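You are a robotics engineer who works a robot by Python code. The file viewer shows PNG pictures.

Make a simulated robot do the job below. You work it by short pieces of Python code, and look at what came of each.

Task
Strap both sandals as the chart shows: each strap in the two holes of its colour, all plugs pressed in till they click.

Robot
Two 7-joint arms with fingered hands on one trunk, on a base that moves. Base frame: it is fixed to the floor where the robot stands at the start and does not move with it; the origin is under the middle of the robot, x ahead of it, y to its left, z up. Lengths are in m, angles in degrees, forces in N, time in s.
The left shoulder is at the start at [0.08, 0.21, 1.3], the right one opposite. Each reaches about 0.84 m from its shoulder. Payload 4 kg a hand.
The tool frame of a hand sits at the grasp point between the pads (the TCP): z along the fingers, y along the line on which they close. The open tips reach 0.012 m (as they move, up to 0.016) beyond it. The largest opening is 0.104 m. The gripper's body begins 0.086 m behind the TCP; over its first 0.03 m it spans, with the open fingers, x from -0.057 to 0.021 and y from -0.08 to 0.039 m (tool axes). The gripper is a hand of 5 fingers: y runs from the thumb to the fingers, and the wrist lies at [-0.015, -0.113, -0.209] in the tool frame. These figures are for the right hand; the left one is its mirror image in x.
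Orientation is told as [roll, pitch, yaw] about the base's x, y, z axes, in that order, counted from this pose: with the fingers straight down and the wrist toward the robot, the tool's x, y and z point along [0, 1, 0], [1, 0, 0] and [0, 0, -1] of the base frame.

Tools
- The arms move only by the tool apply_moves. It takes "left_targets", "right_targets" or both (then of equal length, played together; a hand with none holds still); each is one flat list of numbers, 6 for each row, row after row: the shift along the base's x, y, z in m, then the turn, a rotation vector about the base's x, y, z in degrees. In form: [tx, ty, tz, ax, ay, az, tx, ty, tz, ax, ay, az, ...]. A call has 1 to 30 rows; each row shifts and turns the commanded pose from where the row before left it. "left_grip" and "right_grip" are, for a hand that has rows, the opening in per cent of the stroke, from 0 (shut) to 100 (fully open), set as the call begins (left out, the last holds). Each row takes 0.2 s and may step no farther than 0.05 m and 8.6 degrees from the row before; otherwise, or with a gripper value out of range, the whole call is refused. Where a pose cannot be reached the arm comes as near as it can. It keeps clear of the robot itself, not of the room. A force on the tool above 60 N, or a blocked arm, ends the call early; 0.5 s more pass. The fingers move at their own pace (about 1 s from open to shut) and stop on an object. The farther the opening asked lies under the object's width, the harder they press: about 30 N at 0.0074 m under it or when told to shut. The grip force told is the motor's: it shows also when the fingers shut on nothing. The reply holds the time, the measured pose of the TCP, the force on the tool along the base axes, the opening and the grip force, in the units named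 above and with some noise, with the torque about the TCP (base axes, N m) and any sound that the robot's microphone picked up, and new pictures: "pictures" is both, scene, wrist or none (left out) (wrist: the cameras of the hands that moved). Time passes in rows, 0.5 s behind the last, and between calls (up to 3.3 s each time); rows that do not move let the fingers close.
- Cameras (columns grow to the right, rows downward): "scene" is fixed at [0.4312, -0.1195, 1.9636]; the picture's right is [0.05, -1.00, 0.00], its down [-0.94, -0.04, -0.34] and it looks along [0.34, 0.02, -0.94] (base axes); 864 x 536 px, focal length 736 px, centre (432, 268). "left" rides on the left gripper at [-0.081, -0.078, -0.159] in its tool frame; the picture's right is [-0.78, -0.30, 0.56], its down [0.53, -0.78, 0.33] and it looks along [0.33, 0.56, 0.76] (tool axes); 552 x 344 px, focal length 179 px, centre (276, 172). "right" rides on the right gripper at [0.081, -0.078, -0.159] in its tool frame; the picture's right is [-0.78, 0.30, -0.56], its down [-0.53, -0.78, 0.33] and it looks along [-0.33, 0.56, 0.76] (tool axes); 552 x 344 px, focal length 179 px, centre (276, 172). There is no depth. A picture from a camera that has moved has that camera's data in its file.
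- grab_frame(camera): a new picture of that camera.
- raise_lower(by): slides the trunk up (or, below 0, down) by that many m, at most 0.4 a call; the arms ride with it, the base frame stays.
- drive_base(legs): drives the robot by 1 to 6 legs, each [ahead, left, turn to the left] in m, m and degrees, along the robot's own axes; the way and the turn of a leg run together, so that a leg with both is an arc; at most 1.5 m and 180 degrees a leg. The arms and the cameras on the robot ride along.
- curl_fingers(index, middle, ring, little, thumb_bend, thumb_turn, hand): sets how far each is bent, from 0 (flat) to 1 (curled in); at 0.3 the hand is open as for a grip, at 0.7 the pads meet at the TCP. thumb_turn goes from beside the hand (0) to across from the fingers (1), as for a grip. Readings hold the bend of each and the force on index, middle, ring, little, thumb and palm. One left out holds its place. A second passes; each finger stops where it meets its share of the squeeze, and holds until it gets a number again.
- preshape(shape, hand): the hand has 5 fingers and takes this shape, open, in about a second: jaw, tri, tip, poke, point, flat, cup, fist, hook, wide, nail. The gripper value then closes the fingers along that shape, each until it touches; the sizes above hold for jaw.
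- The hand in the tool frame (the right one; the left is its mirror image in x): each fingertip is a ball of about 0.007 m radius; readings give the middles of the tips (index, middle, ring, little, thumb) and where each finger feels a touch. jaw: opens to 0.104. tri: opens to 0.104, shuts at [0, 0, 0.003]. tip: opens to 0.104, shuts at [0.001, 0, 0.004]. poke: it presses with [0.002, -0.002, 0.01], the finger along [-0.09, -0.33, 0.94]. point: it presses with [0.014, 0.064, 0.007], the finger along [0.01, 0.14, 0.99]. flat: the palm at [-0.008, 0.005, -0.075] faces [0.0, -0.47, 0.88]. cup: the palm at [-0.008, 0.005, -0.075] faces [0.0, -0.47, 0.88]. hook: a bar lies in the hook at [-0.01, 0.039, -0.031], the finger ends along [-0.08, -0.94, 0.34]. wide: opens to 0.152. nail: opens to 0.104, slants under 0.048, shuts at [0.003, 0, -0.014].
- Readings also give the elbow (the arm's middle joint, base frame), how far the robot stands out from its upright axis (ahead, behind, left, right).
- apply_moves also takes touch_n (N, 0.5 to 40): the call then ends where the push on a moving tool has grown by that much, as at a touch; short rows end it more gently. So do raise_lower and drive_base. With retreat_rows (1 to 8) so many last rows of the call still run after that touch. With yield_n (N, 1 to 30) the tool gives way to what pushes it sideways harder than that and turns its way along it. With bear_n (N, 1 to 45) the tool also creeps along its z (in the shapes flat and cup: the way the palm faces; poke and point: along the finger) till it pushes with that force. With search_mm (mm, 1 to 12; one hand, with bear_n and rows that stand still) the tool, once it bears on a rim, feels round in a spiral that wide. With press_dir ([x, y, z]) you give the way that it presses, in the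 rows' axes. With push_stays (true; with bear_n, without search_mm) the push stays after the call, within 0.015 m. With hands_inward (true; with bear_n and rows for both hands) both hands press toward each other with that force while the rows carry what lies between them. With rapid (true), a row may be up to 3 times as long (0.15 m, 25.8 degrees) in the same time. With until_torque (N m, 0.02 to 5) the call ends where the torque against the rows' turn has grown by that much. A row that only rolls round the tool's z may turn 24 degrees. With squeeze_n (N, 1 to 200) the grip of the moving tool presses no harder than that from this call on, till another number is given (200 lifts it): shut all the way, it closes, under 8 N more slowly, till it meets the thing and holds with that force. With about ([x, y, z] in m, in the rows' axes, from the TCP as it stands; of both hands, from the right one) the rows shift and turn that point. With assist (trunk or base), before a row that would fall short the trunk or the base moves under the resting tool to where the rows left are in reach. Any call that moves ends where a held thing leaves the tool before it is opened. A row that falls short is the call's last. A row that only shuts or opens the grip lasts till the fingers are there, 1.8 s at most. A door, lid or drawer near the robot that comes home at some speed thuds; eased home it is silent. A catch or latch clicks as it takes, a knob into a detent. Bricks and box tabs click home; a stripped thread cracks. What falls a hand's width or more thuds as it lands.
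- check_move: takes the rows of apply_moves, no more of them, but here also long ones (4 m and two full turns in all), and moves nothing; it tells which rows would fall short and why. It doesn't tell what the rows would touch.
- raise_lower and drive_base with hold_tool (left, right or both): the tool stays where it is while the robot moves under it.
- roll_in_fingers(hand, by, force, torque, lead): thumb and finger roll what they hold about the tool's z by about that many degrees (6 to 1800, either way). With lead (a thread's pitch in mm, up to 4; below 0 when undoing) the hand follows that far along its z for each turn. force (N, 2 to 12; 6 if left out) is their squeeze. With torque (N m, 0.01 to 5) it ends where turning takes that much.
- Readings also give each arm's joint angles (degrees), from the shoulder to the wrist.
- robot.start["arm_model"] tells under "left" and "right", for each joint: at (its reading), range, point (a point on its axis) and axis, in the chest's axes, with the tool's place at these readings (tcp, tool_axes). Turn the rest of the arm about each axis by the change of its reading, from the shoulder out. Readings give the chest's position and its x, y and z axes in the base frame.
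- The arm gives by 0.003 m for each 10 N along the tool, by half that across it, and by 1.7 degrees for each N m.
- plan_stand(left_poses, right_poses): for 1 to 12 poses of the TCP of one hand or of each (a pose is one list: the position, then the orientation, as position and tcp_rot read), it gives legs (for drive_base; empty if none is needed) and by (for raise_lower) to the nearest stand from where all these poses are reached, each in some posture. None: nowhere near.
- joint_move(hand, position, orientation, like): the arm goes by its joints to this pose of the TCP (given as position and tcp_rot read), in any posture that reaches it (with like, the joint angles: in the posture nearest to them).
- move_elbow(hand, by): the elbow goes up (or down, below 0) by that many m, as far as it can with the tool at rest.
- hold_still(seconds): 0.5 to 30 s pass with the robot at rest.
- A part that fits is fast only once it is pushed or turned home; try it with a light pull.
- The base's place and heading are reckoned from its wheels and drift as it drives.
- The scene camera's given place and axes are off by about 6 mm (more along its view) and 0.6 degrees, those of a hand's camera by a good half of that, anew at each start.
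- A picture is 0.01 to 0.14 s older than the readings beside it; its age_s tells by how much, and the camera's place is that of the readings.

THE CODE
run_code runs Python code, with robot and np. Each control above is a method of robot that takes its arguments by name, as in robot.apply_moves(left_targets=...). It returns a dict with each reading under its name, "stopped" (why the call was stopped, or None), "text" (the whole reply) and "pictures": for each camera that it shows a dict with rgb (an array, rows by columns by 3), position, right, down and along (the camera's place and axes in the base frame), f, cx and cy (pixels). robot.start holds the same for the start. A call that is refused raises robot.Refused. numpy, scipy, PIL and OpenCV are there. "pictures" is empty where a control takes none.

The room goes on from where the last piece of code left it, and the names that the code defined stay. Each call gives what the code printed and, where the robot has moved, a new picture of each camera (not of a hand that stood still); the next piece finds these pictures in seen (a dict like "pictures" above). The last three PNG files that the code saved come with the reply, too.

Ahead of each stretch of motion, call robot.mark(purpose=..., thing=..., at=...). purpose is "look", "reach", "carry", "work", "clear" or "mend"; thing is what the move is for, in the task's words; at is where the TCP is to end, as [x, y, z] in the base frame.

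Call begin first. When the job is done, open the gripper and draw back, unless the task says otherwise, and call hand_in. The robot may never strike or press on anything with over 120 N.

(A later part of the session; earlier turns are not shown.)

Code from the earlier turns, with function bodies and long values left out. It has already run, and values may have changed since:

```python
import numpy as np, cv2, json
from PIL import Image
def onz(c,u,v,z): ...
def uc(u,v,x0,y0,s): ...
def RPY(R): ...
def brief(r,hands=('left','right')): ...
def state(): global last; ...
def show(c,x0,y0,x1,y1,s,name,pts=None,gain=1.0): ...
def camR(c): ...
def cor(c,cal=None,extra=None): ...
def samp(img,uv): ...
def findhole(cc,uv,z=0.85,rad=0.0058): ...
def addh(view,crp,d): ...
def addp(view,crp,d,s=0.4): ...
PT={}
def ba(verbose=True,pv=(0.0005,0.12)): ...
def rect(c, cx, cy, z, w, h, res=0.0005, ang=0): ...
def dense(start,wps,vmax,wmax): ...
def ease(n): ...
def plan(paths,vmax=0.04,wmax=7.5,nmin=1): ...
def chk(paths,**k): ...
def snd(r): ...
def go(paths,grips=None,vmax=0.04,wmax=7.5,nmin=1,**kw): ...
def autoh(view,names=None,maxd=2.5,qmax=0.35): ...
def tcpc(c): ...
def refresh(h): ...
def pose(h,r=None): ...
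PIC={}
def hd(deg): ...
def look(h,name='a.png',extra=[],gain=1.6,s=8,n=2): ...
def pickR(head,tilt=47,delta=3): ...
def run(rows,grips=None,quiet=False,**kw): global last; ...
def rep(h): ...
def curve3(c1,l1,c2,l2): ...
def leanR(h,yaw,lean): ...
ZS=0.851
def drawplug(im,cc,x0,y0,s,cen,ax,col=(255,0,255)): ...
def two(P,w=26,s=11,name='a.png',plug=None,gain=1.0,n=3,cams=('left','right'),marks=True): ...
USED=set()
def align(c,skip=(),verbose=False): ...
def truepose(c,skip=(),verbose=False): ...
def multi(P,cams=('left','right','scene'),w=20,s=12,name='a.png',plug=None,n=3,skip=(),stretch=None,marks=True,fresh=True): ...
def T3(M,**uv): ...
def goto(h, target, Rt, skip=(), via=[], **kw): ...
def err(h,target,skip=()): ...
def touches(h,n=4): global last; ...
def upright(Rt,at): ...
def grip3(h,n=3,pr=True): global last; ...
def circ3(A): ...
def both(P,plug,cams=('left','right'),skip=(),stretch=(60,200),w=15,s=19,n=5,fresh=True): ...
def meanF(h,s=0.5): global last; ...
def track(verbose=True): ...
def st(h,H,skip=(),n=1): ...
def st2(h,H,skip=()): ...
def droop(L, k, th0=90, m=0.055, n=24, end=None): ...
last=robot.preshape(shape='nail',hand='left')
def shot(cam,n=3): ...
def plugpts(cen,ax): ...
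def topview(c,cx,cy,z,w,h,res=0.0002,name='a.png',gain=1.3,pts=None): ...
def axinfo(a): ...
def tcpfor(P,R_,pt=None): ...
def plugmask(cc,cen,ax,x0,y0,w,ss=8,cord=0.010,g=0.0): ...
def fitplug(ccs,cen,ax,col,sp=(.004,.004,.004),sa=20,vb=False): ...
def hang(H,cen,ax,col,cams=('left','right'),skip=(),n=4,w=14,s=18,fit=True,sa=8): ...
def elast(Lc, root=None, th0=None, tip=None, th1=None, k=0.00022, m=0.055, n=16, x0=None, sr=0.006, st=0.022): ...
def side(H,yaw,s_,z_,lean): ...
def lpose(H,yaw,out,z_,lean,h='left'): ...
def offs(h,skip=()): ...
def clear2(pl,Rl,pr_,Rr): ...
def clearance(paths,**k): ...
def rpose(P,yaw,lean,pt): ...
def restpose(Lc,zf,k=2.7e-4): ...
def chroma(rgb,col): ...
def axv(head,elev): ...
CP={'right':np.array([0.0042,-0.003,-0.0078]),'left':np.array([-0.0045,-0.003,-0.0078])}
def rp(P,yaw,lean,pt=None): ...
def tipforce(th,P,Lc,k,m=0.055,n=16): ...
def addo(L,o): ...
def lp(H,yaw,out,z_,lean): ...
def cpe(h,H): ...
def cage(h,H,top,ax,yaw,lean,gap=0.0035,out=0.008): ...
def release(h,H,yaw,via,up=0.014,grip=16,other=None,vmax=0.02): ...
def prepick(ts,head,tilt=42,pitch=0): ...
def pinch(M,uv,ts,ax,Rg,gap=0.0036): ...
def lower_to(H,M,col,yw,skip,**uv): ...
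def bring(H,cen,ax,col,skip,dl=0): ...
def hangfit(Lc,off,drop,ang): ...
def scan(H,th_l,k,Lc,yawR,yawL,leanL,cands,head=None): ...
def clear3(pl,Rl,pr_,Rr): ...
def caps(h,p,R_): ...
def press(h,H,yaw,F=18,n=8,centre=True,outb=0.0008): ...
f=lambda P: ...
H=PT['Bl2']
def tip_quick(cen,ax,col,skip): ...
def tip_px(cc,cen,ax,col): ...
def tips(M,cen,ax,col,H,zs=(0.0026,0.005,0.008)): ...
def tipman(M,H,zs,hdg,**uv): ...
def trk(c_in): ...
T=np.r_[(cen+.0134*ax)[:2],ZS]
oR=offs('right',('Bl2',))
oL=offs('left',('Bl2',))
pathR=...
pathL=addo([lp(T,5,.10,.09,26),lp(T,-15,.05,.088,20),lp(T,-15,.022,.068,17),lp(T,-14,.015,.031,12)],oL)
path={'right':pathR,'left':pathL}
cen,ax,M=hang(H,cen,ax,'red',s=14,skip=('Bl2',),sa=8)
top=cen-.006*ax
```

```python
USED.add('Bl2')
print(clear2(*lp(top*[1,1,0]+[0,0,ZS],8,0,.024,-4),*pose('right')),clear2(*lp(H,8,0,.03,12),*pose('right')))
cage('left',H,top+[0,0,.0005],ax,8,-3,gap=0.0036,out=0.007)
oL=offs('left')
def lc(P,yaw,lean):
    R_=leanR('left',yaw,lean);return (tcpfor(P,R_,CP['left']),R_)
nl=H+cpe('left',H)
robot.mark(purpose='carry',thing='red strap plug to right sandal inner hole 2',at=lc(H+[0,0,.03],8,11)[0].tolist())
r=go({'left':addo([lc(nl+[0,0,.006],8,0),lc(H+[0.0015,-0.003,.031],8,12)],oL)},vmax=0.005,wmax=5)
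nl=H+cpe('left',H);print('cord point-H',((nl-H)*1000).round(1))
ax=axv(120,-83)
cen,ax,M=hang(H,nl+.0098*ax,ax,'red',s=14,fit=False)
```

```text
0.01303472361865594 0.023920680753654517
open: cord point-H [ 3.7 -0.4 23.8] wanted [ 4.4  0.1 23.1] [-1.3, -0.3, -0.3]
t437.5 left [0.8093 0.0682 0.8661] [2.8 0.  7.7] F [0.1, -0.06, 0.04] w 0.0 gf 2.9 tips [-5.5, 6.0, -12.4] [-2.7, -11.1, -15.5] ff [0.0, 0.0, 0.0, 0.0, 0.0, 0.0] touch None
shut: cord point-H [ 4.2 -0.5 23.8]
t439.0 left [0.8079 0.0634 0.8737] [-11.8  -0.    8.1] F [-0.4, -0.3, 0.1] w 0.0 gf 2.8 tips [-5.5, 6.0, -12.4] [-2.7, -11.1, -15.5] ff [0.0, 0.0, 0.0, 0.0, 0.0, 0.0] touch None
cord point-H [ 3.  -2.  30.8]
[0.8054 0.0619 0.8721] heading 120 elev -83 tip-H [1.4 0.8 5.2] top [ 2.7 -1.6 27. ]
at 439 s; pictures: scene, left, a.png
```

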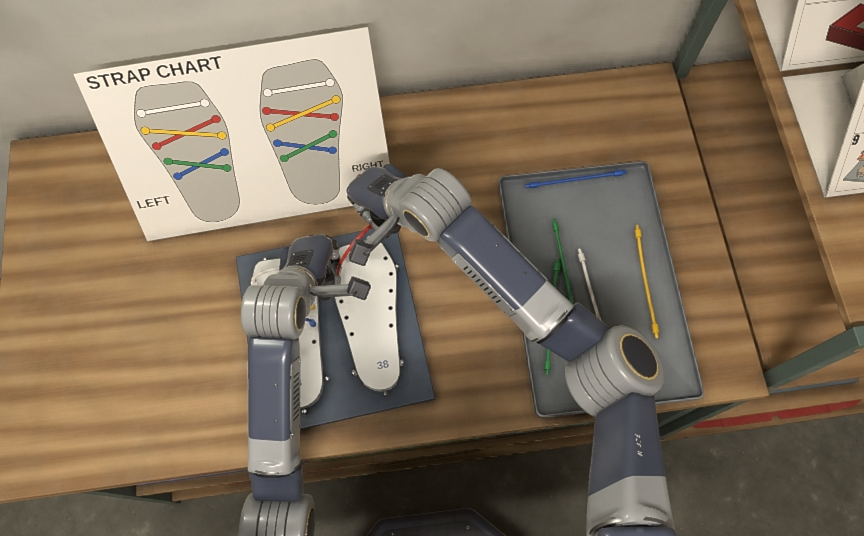

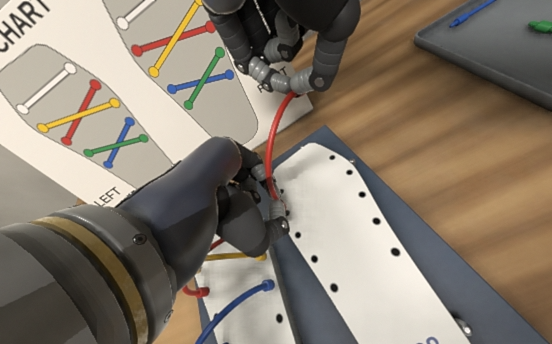

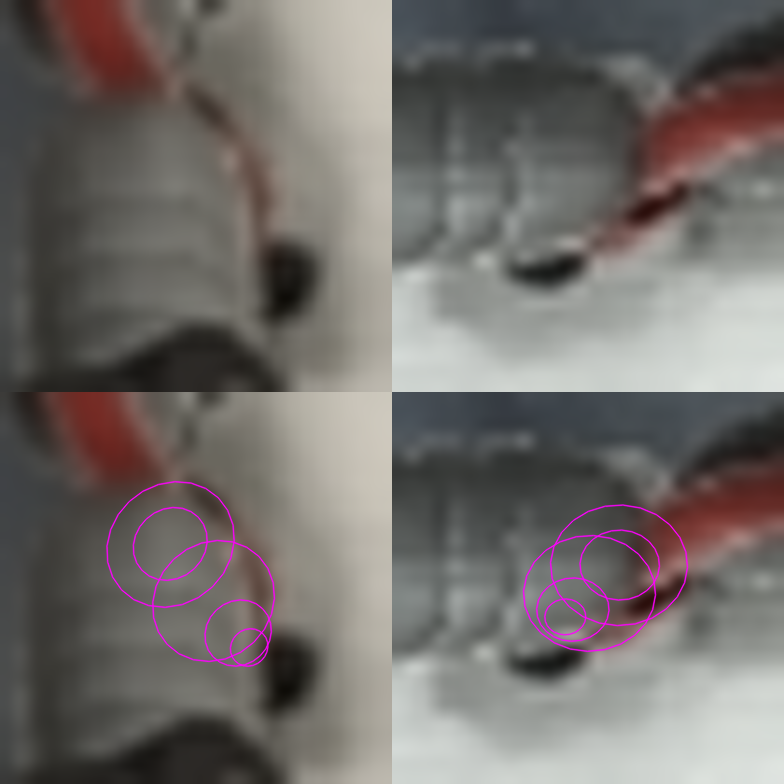

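```python
r=run({'left':[[-0.0011,-0.0013,-0.002,0,0,0],[0,0,-0.0025,0,0,0],[0,0,-0.002,0,0,0]]})
print('cord point-H',(cpe('left',H)*1000).round(1))
oL=offs('left')
r=go({'left':addo([lc(H+[-0.0005,0.0006,.0238],8,7)],oL)},vmax=0.002,wmax=3)
nl=H+cpe('left',H);print('cord point-H',((nl-H)*1000).round(1))
ax=np.array([0,0,-1.])
cen,ax,M=hang(H,H+[0,0,.015],ax,'red',s=14,fit=False)
```

```text
t440.2 left [0.8079 0.0619 0.8676] [-11.9  -0.1   8.1] F [-0.4, 0.2, 1.4] w 0.0 gf 3.5 tips [-5.5, 6.0, -12.4] [-2.7, -11.1, -15.5] ff [0.0, 0.0, 0.0, 0.1, 0.1, 0.0] touch None
cord point-H [ 2.1 -3.4 24.5]
t441.9 left [0.8046 0.0668 0.8662] [-6.9  0.   8. ] F [0.5, 0.1, 2.2] w 0.0 gf 2.9 tips [-5.5, 6.0, -12.4] [-2.6, -10.7, -14.3] ff [0.0, 0.1, 0.0, 0.0, 0.0, 0.1] touch None
cord point-H [-0.1 -0.  24.1]
[0.803  0.0629 0.866 ] heading 0 elev -90 tip-H [ 0.  0. -1.] top [ 0.  0. 21.]
at 442 s; pictures: scene, left, a.png
```

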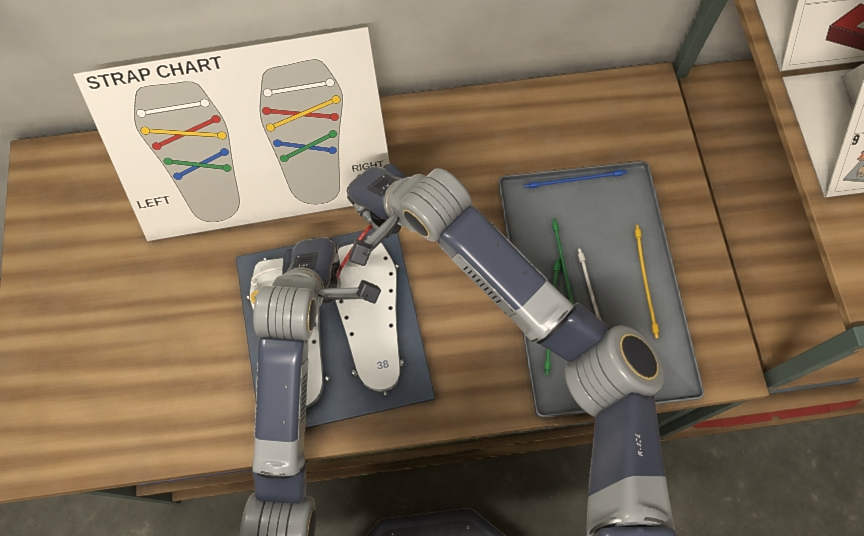

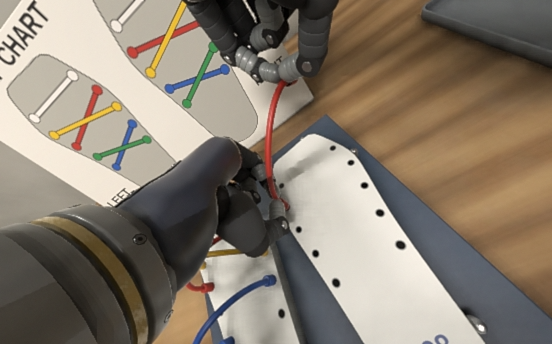

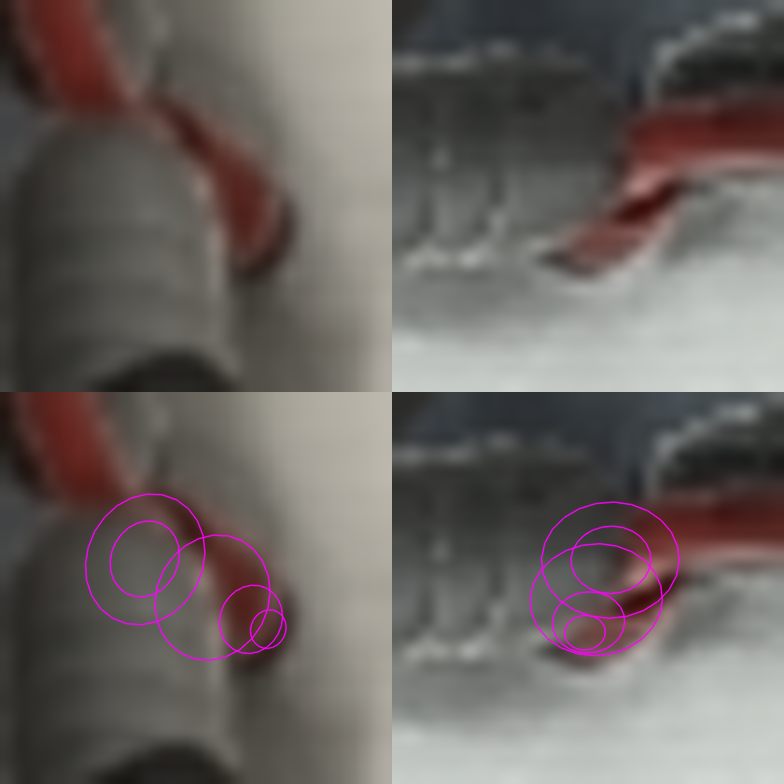

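```python
robot.mark(purpose='work',thing='red strap plug, right sandal inner hole 2 (press till it clicks)',at=lc(H+[0,0,.013],8,7)[0].tolist())
r=press('left',H,8,outb=0.001)
cen,ax,M=hang(H,H+[0,0,.006],np.array([0,0,-1.]),'red',s=11,fit=False)
```

```text
centred [-0.4  0.6 23.5]
t444.1 left [0.8067 0.0659 0.8586] [-7.1 -0.4  8. ] F [0.11, -0.32, 9.0] w 0.0009 gf 2.7 tips [-5.5, 6.0, -12.4] [-3.2, -11.0, -14.7] ff [0.1, 0.0, 0.0, 0.1, 0.0, 0.1] touch None
   >> stopped in row 7 (right hand): the held thing left the tool; the commanded pose is now the measured one {'heard': 'snap'}
cord point-H [ 1.   0.8 14.7] F [-1.8, 0.6, 4.5]
[0.803  0.0629 0.857 ] heading 0 elev -90 tip-H [  0.   0. -10.] top [ 0.  0. 12.]
at 444 s; pictures: scene, left, a.png
```

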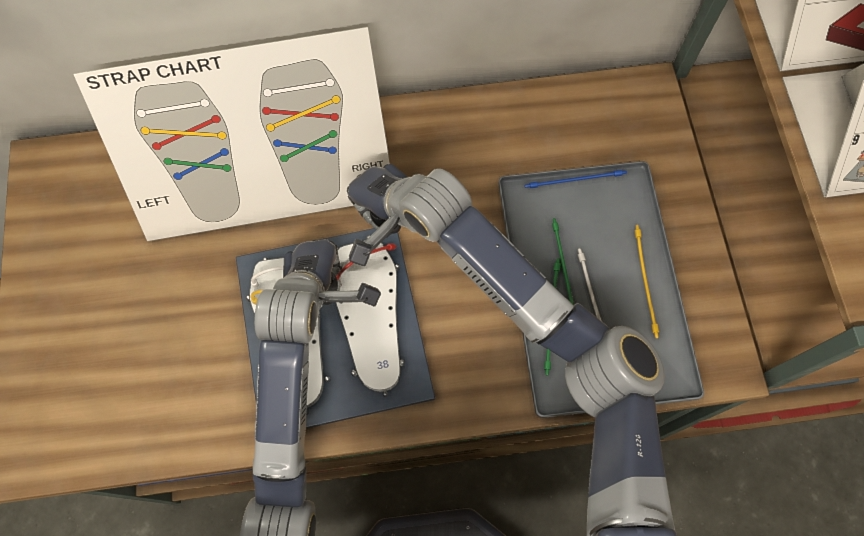

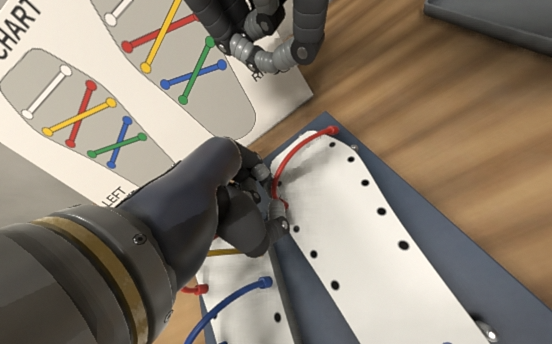

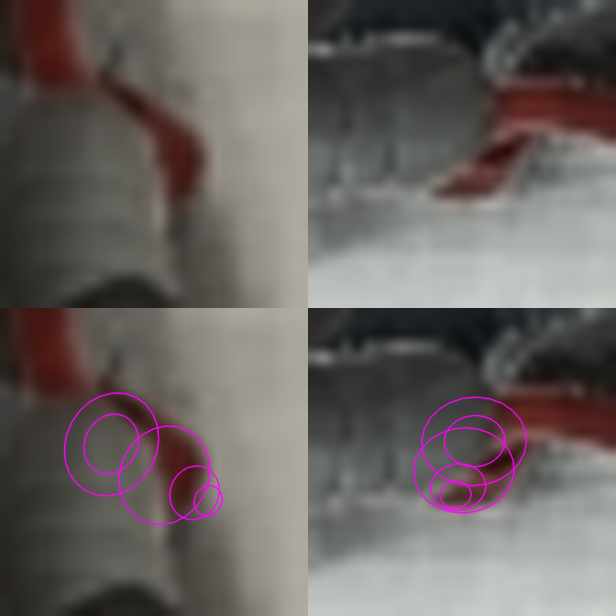

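```python
M=multi(np.array([0.868,-0.008,0.858]),cams=('left','right','scene'),w=20,s=10,n=6,marks=False)
```

```text
at 444 s; pictures: a.png
```

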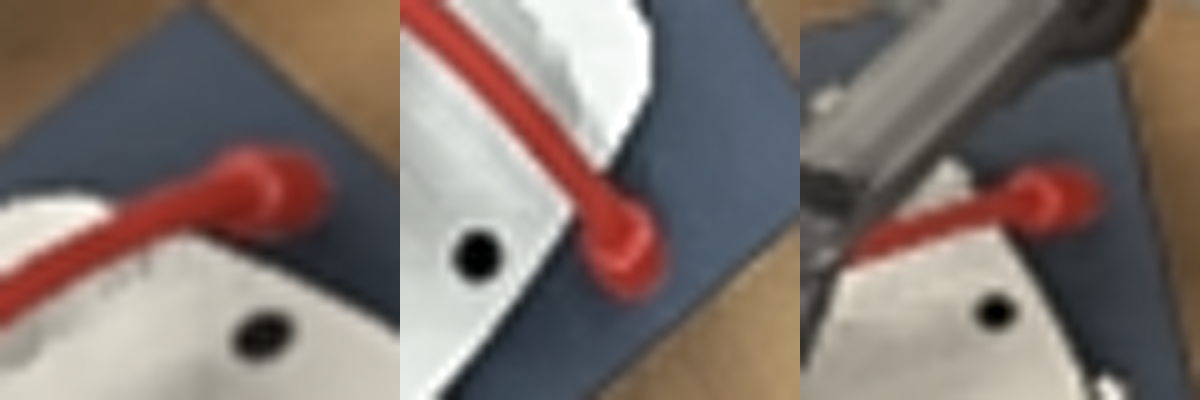

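```python
top0,e=T3(M,left=(243,186),right=(615,235),scene=(1035,198));print(top0,e)
SB=lp(PT['Al4'],20,0.12,0.033,32)
robot.mark(purpose='work',thing='red strap plug (light pull check)',at=(pose('left')[0]+[0,0,.003]).tolist())
r=run({'left':[[0,0,0.003,0,0,0]]*2},quiet=True);print('pull',(cpe('left',H)*1000).round(1),last['left_contact_force'])
p,Rc=pose('left')
pl=[(p+0.003*hd(98)+[0,0,.002],Rc),lp(H,0,.016,.035,12),lp(H,-12,.026,.068,17),lp(H,-10,.06,.09,21),lp(PT['Al4'],12,.03,.092,28),SB]
cl=clearance({'left':pl},vmax=.025);print(cl)
robot.mark(purpose='clear',thing='red strap plug',at=SB[0].tolist())
if cl.min()>0.01:
    r=go({'left':pl},grips={'left':16},vmax=0.025)
    track()
    M=multi(top0,cams=('right','scene'),w=16,s=14,n=6,marks=False)
    cen,ax=fitplug([M['right'],M['scene']],top0+.006*axv(-48,-60),axv(-48,-60),'red',sp=(.003,.003,.0005),sa=8,vb=True);print(cen,axinfo(ax),'top',cen-.006*ax,'tip',cen+.016*ax)
    M=both(cen,(cen,ax),cams=('right','scene'),stretch=None,w=14,s=14,fresh=False)
```

```text
[ 0.8717 -0.0127  0.8523] [0.0002, 0.0007, 0.0004]
pull [ 0.   0.3 18.7] [-0.2, -0.4, -1.1]
[0.036 0.031 0.031 0.034 0.046 0.06  0.079 0.1   0.121 0.142 0.163 0.182 0.202 0.222 0.242 0.263 0.274]
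t449.8 left [0.6784 0.276  0.8744] [-32.1  -0.   19.9] F [0.3, -0.5, 0.2] w 0.017 gf 0.0 tips [-3.0, 15.5, -13.2] [-3.2, -15.5, -15.5] ff [0.0, 0.0, 0.0, 0.1, 0.0, 0.0] touch None
A not seen
B 8 holes; shift [0.8 2.1] turn 0.06; 
grow [0.09 0.43] cost 62.0
[ 0.8735 -0.0143  0.8472] heading -53 elev -52 top [ 0.8713 -0.0113  0.8519] tip [ 0.8795 -0.0223  0.8346]
at 450 s; pictures: scene, left, a.png
```

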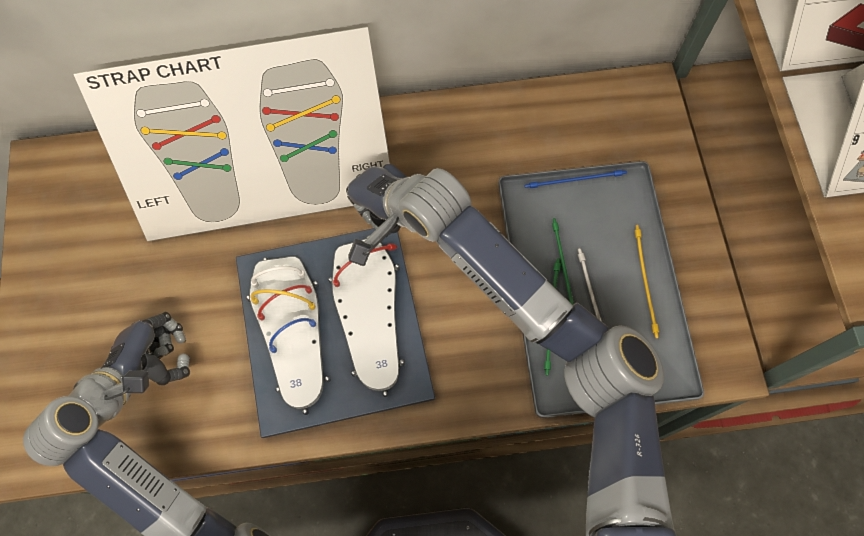

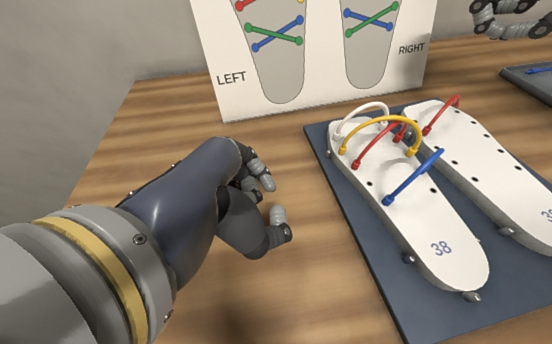

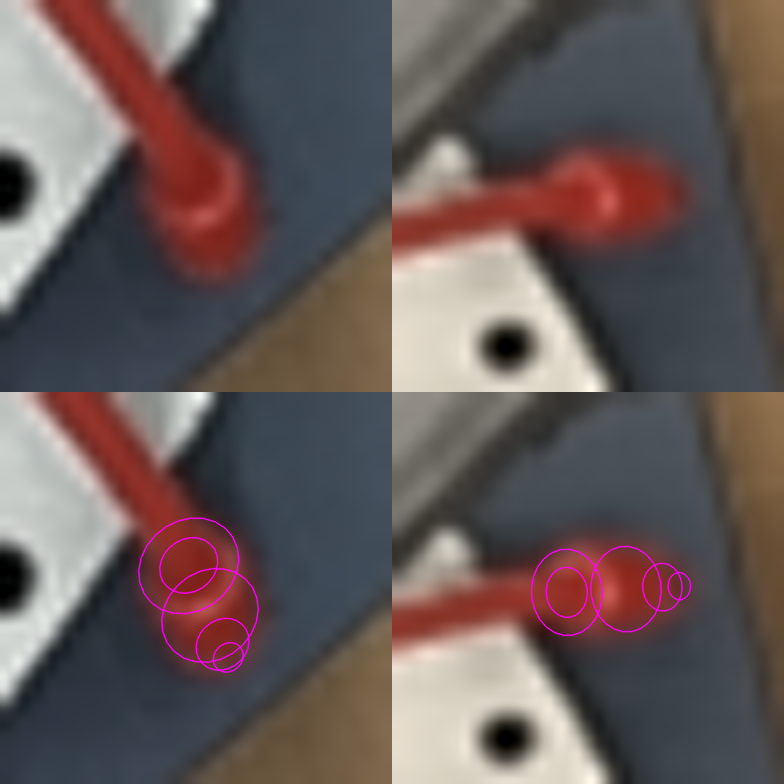

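```python
top=np.array([0.8716,-0.0119,0.852]);ax=axv(-52,-54);cen=top+.006*ax;tg=top-0.0036*ax
oR=offs('right')
path={'right':addo([rp(tg+0.006*hd(-52)+[0,0,.045],40,-8),rp(tg+0.004*hd(-52)+[0,0,.016],38,-18),rp(tg+[0,0,.005],38,-18)],oR)}
chk(path)
robot.mark(purpose='mend',thing='red strap cord behind its free plug (regrip after it slid out)',at=rp(tg,38,-18)[0].tolist())
r=go(path,grips={'right':17},vmax=0.018)
e=cpe('right',tg);print('nail-target',(e*1000).round(1))
M=both(cen,(cen,ax),cams=('left','right','scene'),stretch=None,w=14,s=13,n=4)
```

```text
right 5 rows; model err 0.0 q end [  4.  63. -70.  59.  26. -64.  22.] elbow [ 0.62 -0.31  1.04]
every row is in reach
right fingertips at the last pose, as now bent (base frame): [[0.874, -0.005, 0.865], [0.867, -0.008, 0.907], [0.874, -0.02, 0.919], [0.879, -0.029, 0.929], [0.867, -0.012, 0.867]]
t451.6 right [ 0.8773 -0.0134  0.853 ] [-18.3  -0.1  38.2] F [-0.5, -0.1, -1.2] w 0.0186 gf 0.2 tips [2.7, 16.6, -14.1] [2.3, -17.1, -14.6] ff [0.1, 0.0, 0.0, 0.0, 0.0, 0.0] touch None
nail-target [-0.6  0.4  4.6]
at 452 s; pictures: scene, right, a.png
```

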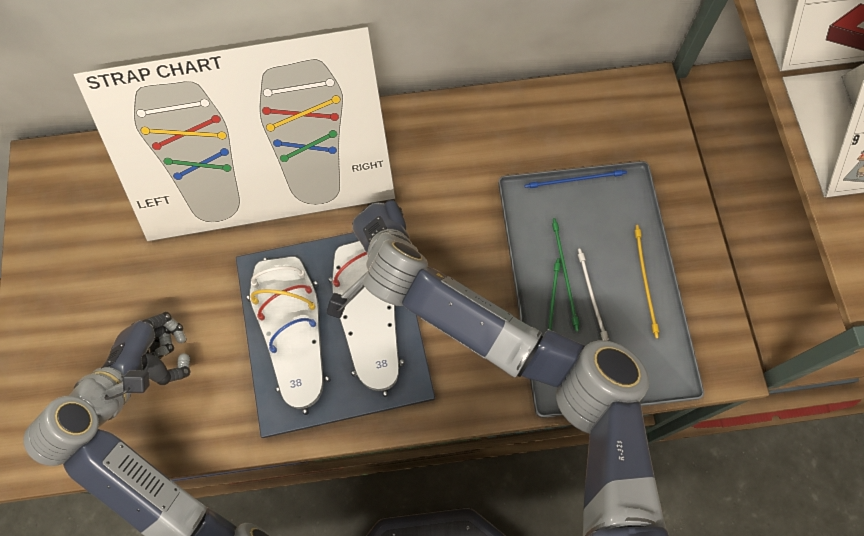

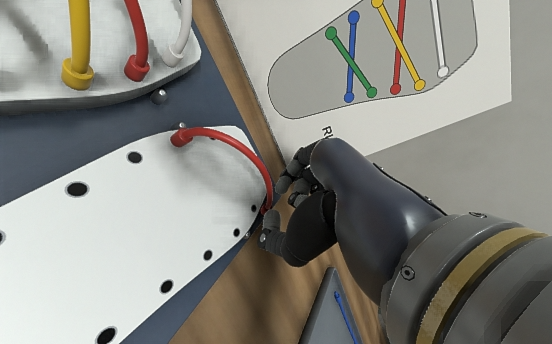

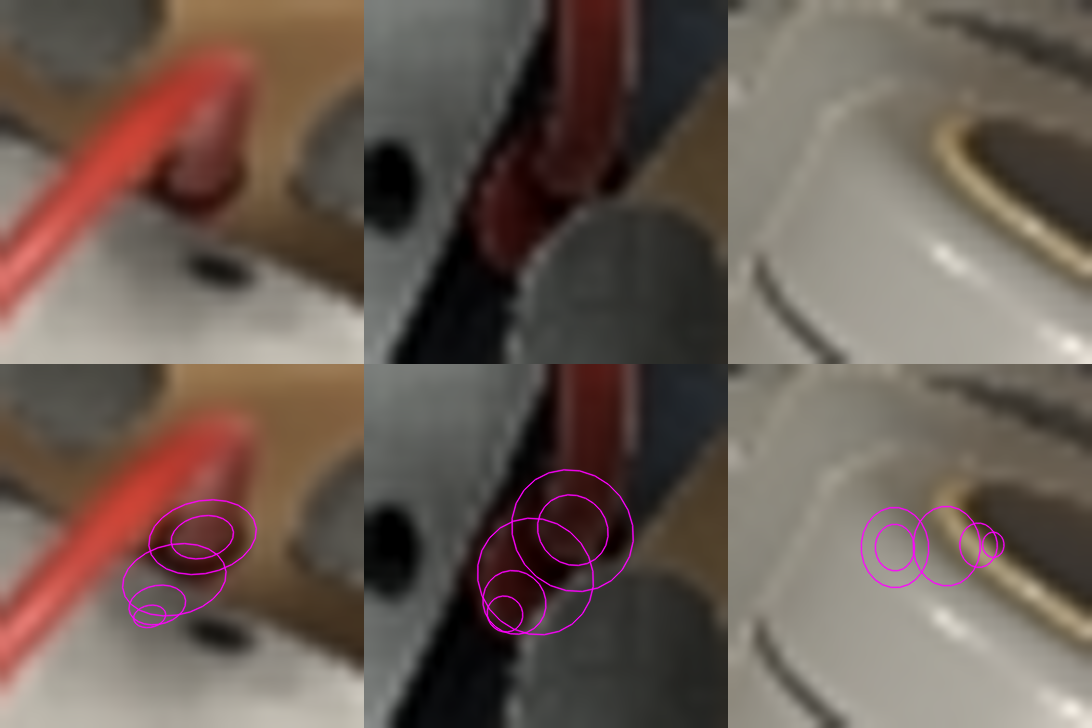

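```python
r=run({'right':[[0.0003,-0.0002,-0.0025,0,0,0],[0.0003,-0.0002,-0.0019,0,0,0]]},touch_n=2.5,quiet=True)
print('nail-target',(cpe('right',tg)*1000).round(1))
r=run({'right':[[0]*6]*3},grips={'right':0},squeeze_n=3)
H2=PT['Br3'];oR=offs('right')
path={'right':addo([rp(tg+[-.001,0,.02],36,-14),rp(tg+[-.02,-.002,.034],28,-4),rp(H2+[.02,.003,.038],10,8),rp(H2+0.003*hd(92)+[0,0,.032],2,12)],oR)}
robot.mark(purpose='carry',thing='red strap second plug to right sandal outer hole 3',at=path['right'][-1][0].tolist())
r=go(path,vmax=0.014,wmax=6)
pt,Rt=truepose(PIC['right'],('Br3',));nl=pt+Rt@CP['right'];print('nail-H',((nl-H2)*1000).round(1))
ax=axv(-88,-82)
M=both(nl+.013*ax,(nl+.0098*ax,ax),cams=('left','right'),stretch=(0,220),w=13,s=16,n=6,skip=('Br3',))
```

```text
nail-target [-0.3  0.2 -0.2]
t454.2 right [ 0.8765 -0.0134  0.8482] [-18.2  -0.1  38.1] F [0.09, 0.12, 0.21] w 0.0002 gf 2.7 tips [4.8, 5.3, -12.2] [3.0, -11.8, -14.0] ff [0.0, 0.0, 0.0, 0.0, 0.0, 0.0] touch None
t456.6 right [ 0.8021 -0.0164  0.8752] [12.3  0.   1.8] F [0.1, -0.4, -1.1] w 0.0002 gf 2.5 tips [4.8, 5.3, -12.2] [3.0, -11.8, -14.0] ff [0.0, 0.1, 0.1, 0.0, 0.0, 0.0] touch None
nail-H [ 0.4  3.3 32.8]
at 457 s; pictures: scene, right, a.png
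```

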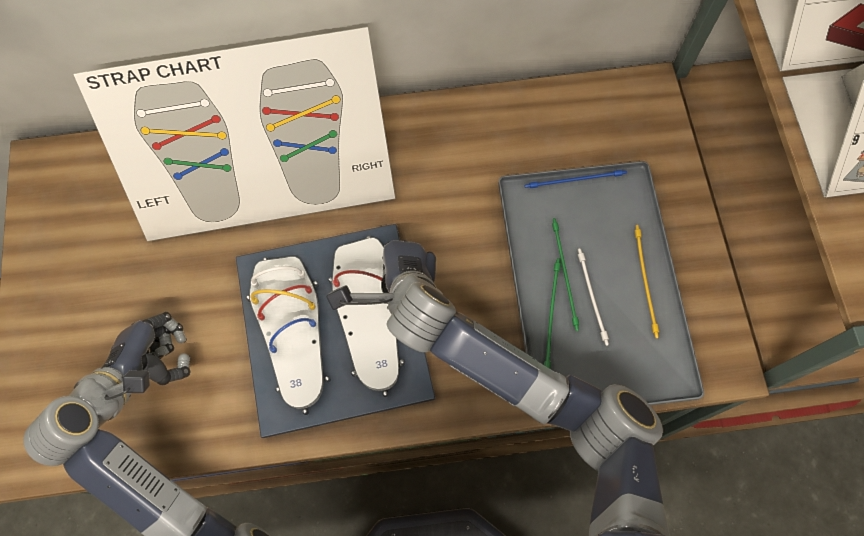

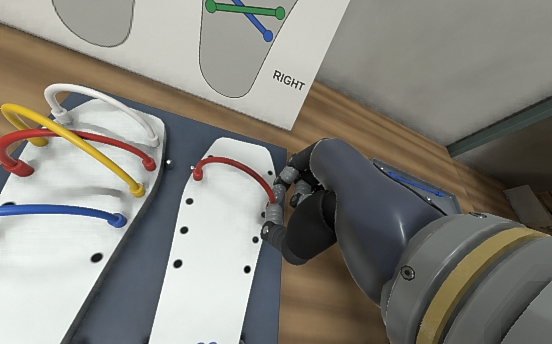

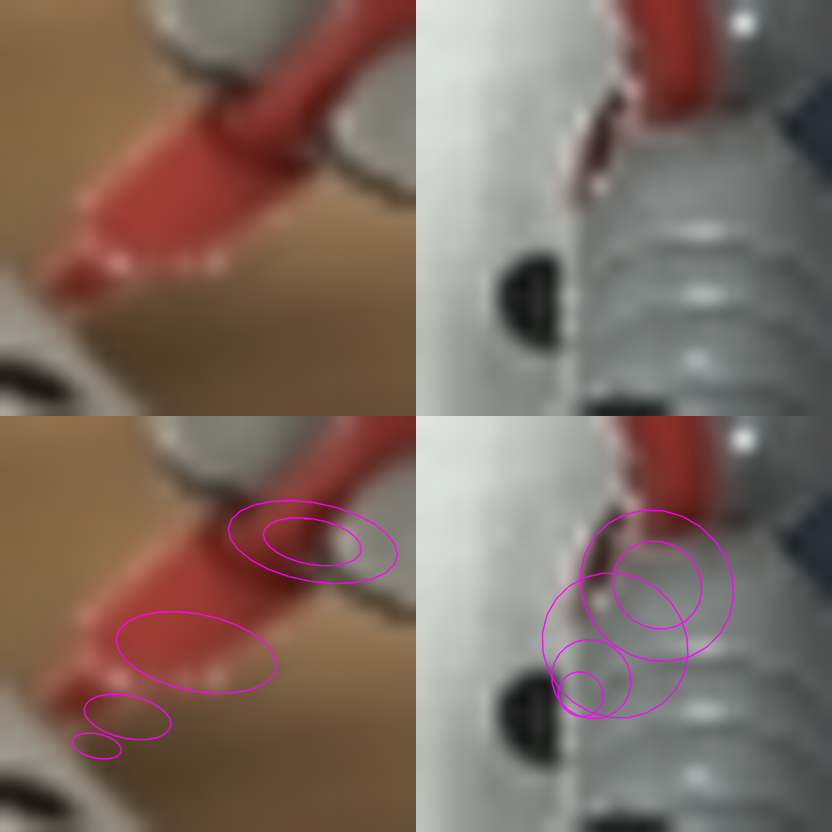

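```python
oR=offs('right',('Br3',));u=hd(92)
r=go({'right':addo([rp(H2+0.0043*u+[-.0003,0,.0275],2,18),rp(H2+0.0043*u+[-.0003,0,.0238],2,18)],oR)},vmax=0.003,wmax=4)
print('cord point-H',(cpe('right',H2)*1000).round(1))
USED.add('Br3');oR=offs('right')
robot.mark(purpose='work',thing='red strap plug, right sandal outer hole 3 (stand it up and press)',at=rp(H2+[0,0,.013],2,5)[0].tolist())
r=go({'right':addo([rp(H2-0.0008*u+[-.0005,0,.0238],2,5)],oR)},vmax=0.002,wmax=4)
print('cord point-H',(cpe('right',H2)*1000).round(1))
ax=np.array([0,0,-1.])
M=both(H2+[0,0,.014],(H2+[0,0,.015],ax),cams=('left','right'),stretch=(0,220),w=13,s=15,n=6)
```

```text
t458.0 right [ 0.8021 -0.0155  0.8685] [17.9  0.   2. ] F [-0.7, -0.6, 4.4] w 0.0002 gf 2.6 tips [4.9, 4.9, -13.2] [2.9, -10.9, -15.0] ff [3.1, 0.0, 0.0, 0.0, 0.1, 0.1] touch [[0.1, -0.2, -6.6], None, None, None, None]
cord point-H [-0.5  4.1 26.4]
t459.4 right [ 0.8018 -0.0227  0.8678] [5.3 0.  2.1] F [-1.1, -0.1, 7.3] w 0.0002 gf 2.6 tips [4.1, 5.0, -12.9] [2.8, -10.7, -15.1] ff [1.7, 0.1, 0.0, 0.0, 0.1, 0.1] touch [[5.5, 0.7, -7.2], None, None, None, None]
cord point-H [ 0.  -1.1 25.3]
at 459 s; pictures: scene, right, a.png
```

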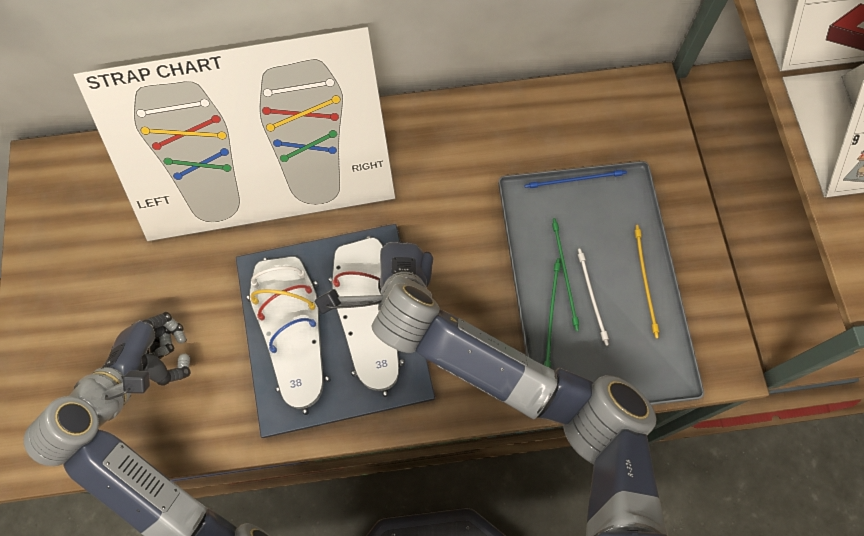

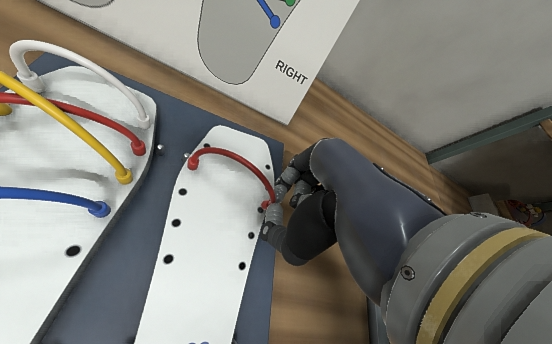

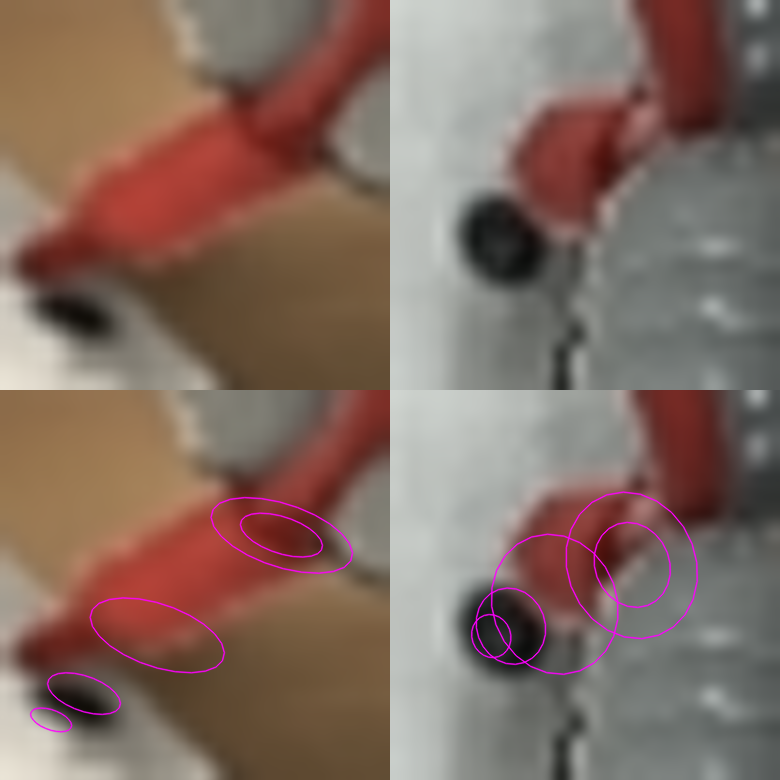

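```python
import inspect
H=PT['Br3'];print(H,cpe('right',H)*1000, RPY(pose('right')[1]))
M=multi(H+[0,0,.008],cams=('left','right','scene'),w=22,s=12,n=6,marks=False)
for h in ('left','right'): Image.fromarray(np.clip(PIC[h]['rgb'],0,255).astype(np.uint8)).resize((1104,688),Image.BICUBIC).save(h+'.png')
print(last['right_contact_force'],last['right_fingertips'],last['right_finger forces'])
```

```text
[ 0.7987 -0.0188  0.851 ] [ 0.0376 -1.0847 25.2602] [5.2612 0.0187 2.0516]
[-1.1, -0.1, 7.3] [[0.0041, 0.005, -0.0129], [-0.0092, -0.0041, -0.0533], [-0.0252, -0.006, -0.0592], [-0.0373, -0.0059, -0.0659], [0.0028, -0.0107, -0.0151]] [1.7, 0.1, 0.0, 0.0, 0.1, 0.1]
at 459 s; pictures: a.png, left.png, right.png
```

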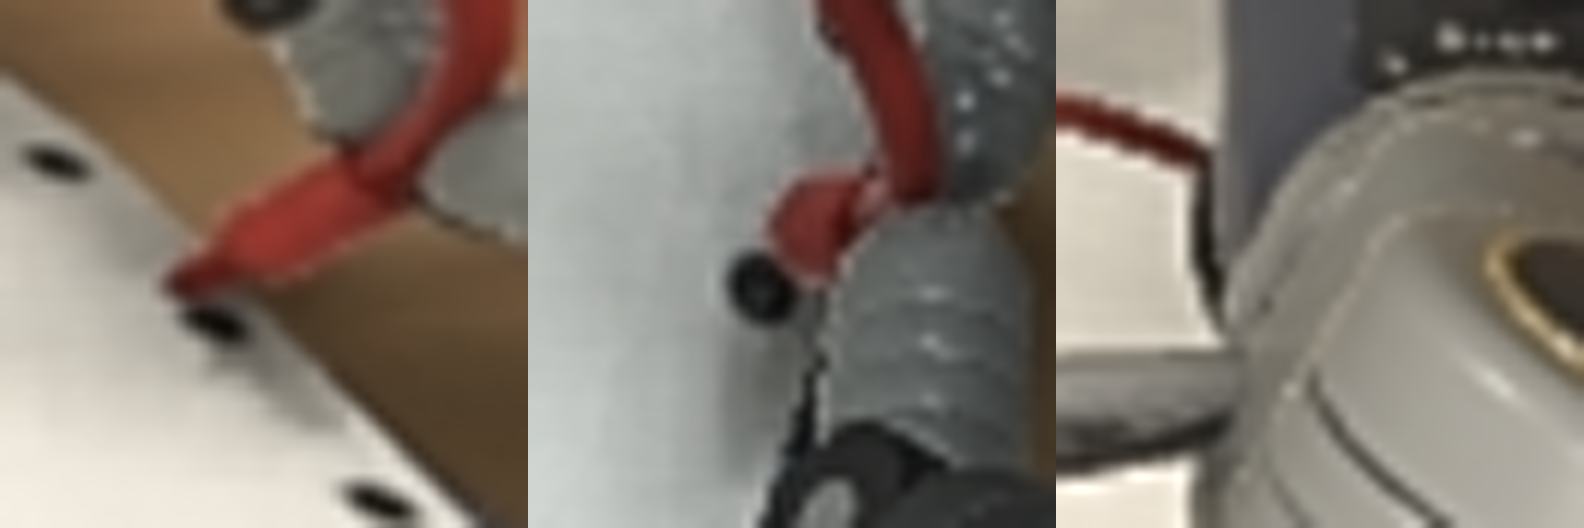

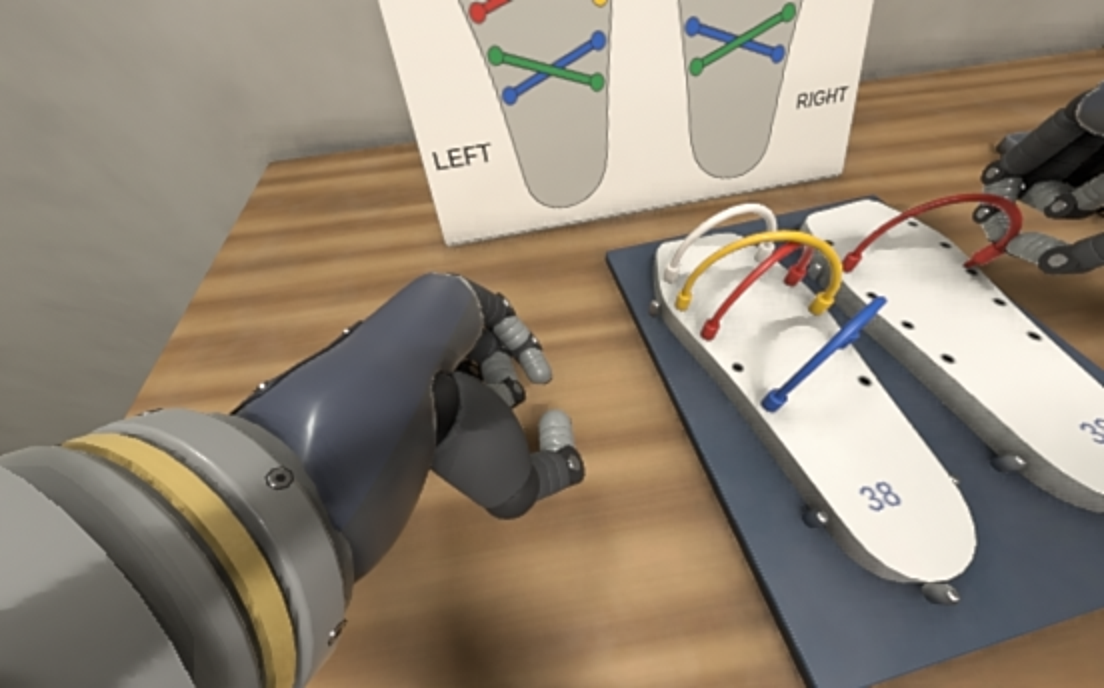

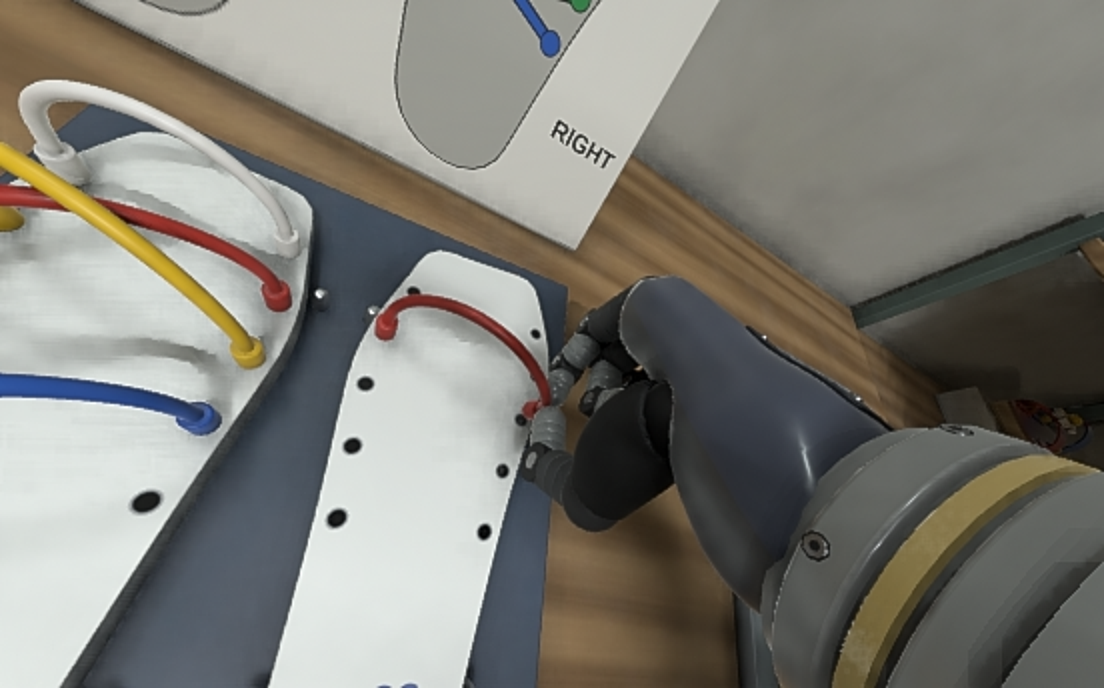

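```python
cen0=H+np.array([0.002,0,0.0155]);ax0=axv(10,-77)
M=multi(H+[0,0,.008],cams=('left','right'),w=15,s=19,n=8,marks=False)
for a0 in (axv(10,-77),axv(60,-70)):
    cen,ax=fitplug([M['left'],M['right']],cen0,a0,'red',vb=True,sa=12)
    print((cen-H)*1000,axinfo(ax),'tip-H',((cen+.016*ax-H)*1000).round(1),'top',((cen-.006*ax-H)*1000).round(1))
M=both(H+[0,0,.008],(cen,ax),stretch=None,fresh=False)
print((onz(M['left'],*uc(0,0,*M['left']['crop']),ZS)-H))
```

```text
grow [-0.26 -1.78] cost 336.0
[ 1.1867  2.4071 16.3819] heading -34 elev -78 tip-H [3.9 0.6 0.7] top [ 0.2  3.1 22.3]
grow [-0.25 -1.76] cost 336.0
[ 1.2591  2.3229 16.3184] heading -33 elev -78 tip-H [4.1 0.5 0.7] top [ 0.2  3.  22.2]
[ 0.0439 -0.0093  0.    ]
at 459 s; pictures: a.png
```

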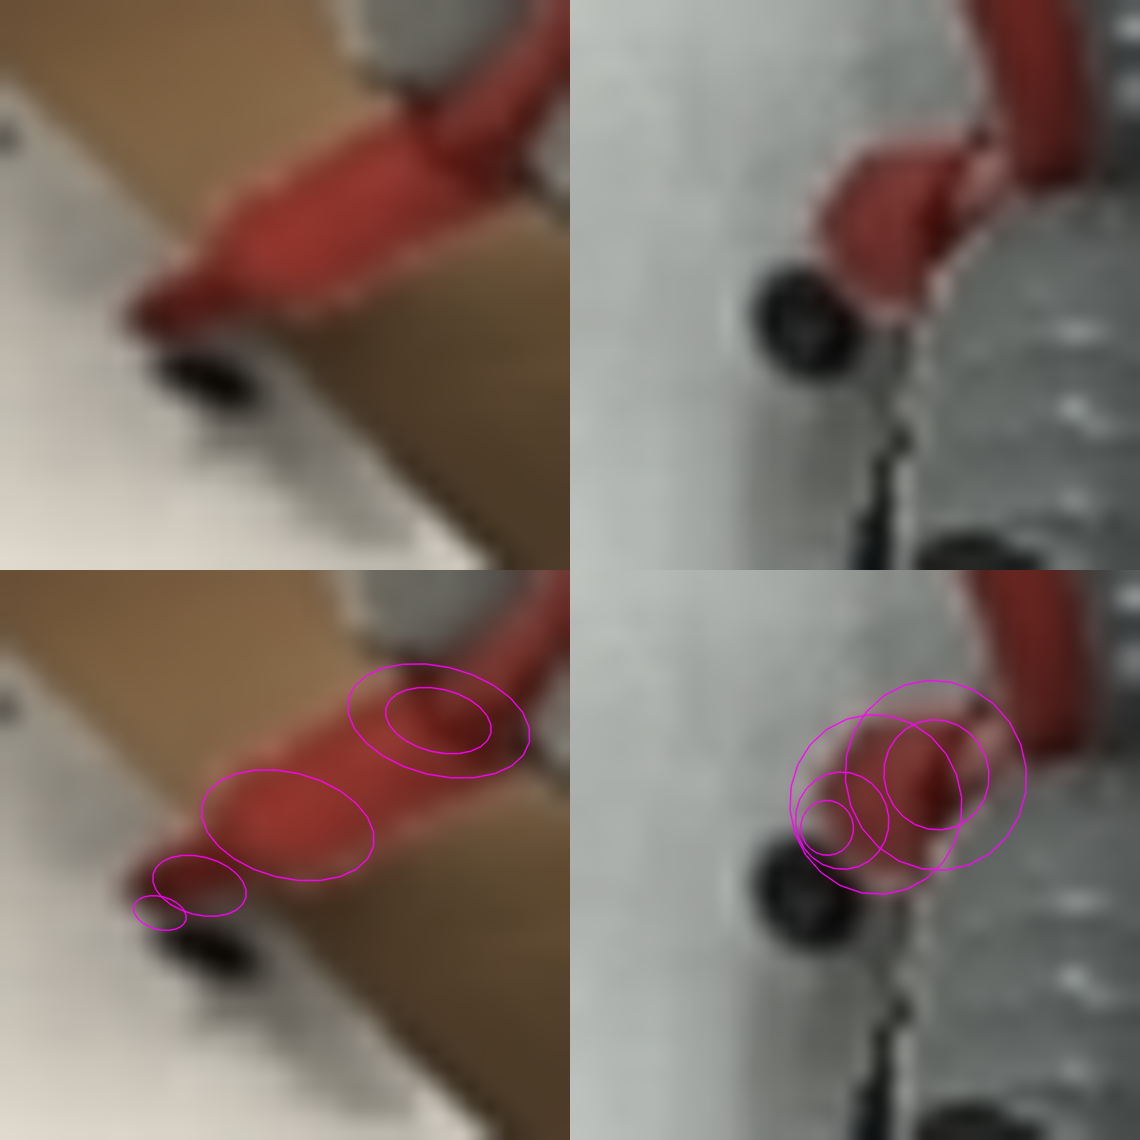

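```python
robot.mark(purpose='mend',thing='red strap plug (right sandal)',at=(pose('right')[0]+[-.003,0,.004]).tolist())
r=run({'right':[[0,0,.004,0,0,0],[-0.001,0,.003,0,0,0],[-0.002,0,.001,0,0,0]]})
print(cpe('right',H)*1000)
M=multi(H+[0,0,.008],cams=('left','right'),w=15,s=19,n=8,marks=False)
cen,ax=fitplug([M['left'],M['right']],H+[0,0,.019],axv(-30,-80),'red',vb=True,sa=12)
print((cen-H)*1000,axinfo(ax),'tip-H',((cen+.016*ax-H)*1000).round(1),'top',((cen-.006*ax-H)*1000).round(1))
M=both(H+[0,0,.008],(cen,ax),stretch=None,fresh=False)
```

```text
t460.3 right [ 0.7975 -0.0227  0.8721] [5.  0.2 1.9] F [-0.2, -1.0, -0.1] w 0.0002 gf 2.7 tips [4.1, 5.0, -12.9] [2.8, -10.7, -15.1] ff [0.1, 0.0, 0.0, 0.0, 0.0, 0.0] touch None
[-3.5676 -1.2965 29.4797]
grow [-0.74 -3.77] cost 461.0
[-0.5877 -4.9332 16.6761] heading -76 elev -69 tip-H [  0.8 -10.6   1.8] top [-1.1 -2.8 22.3]
at 460 s; pictures: scene, right, a.png
```

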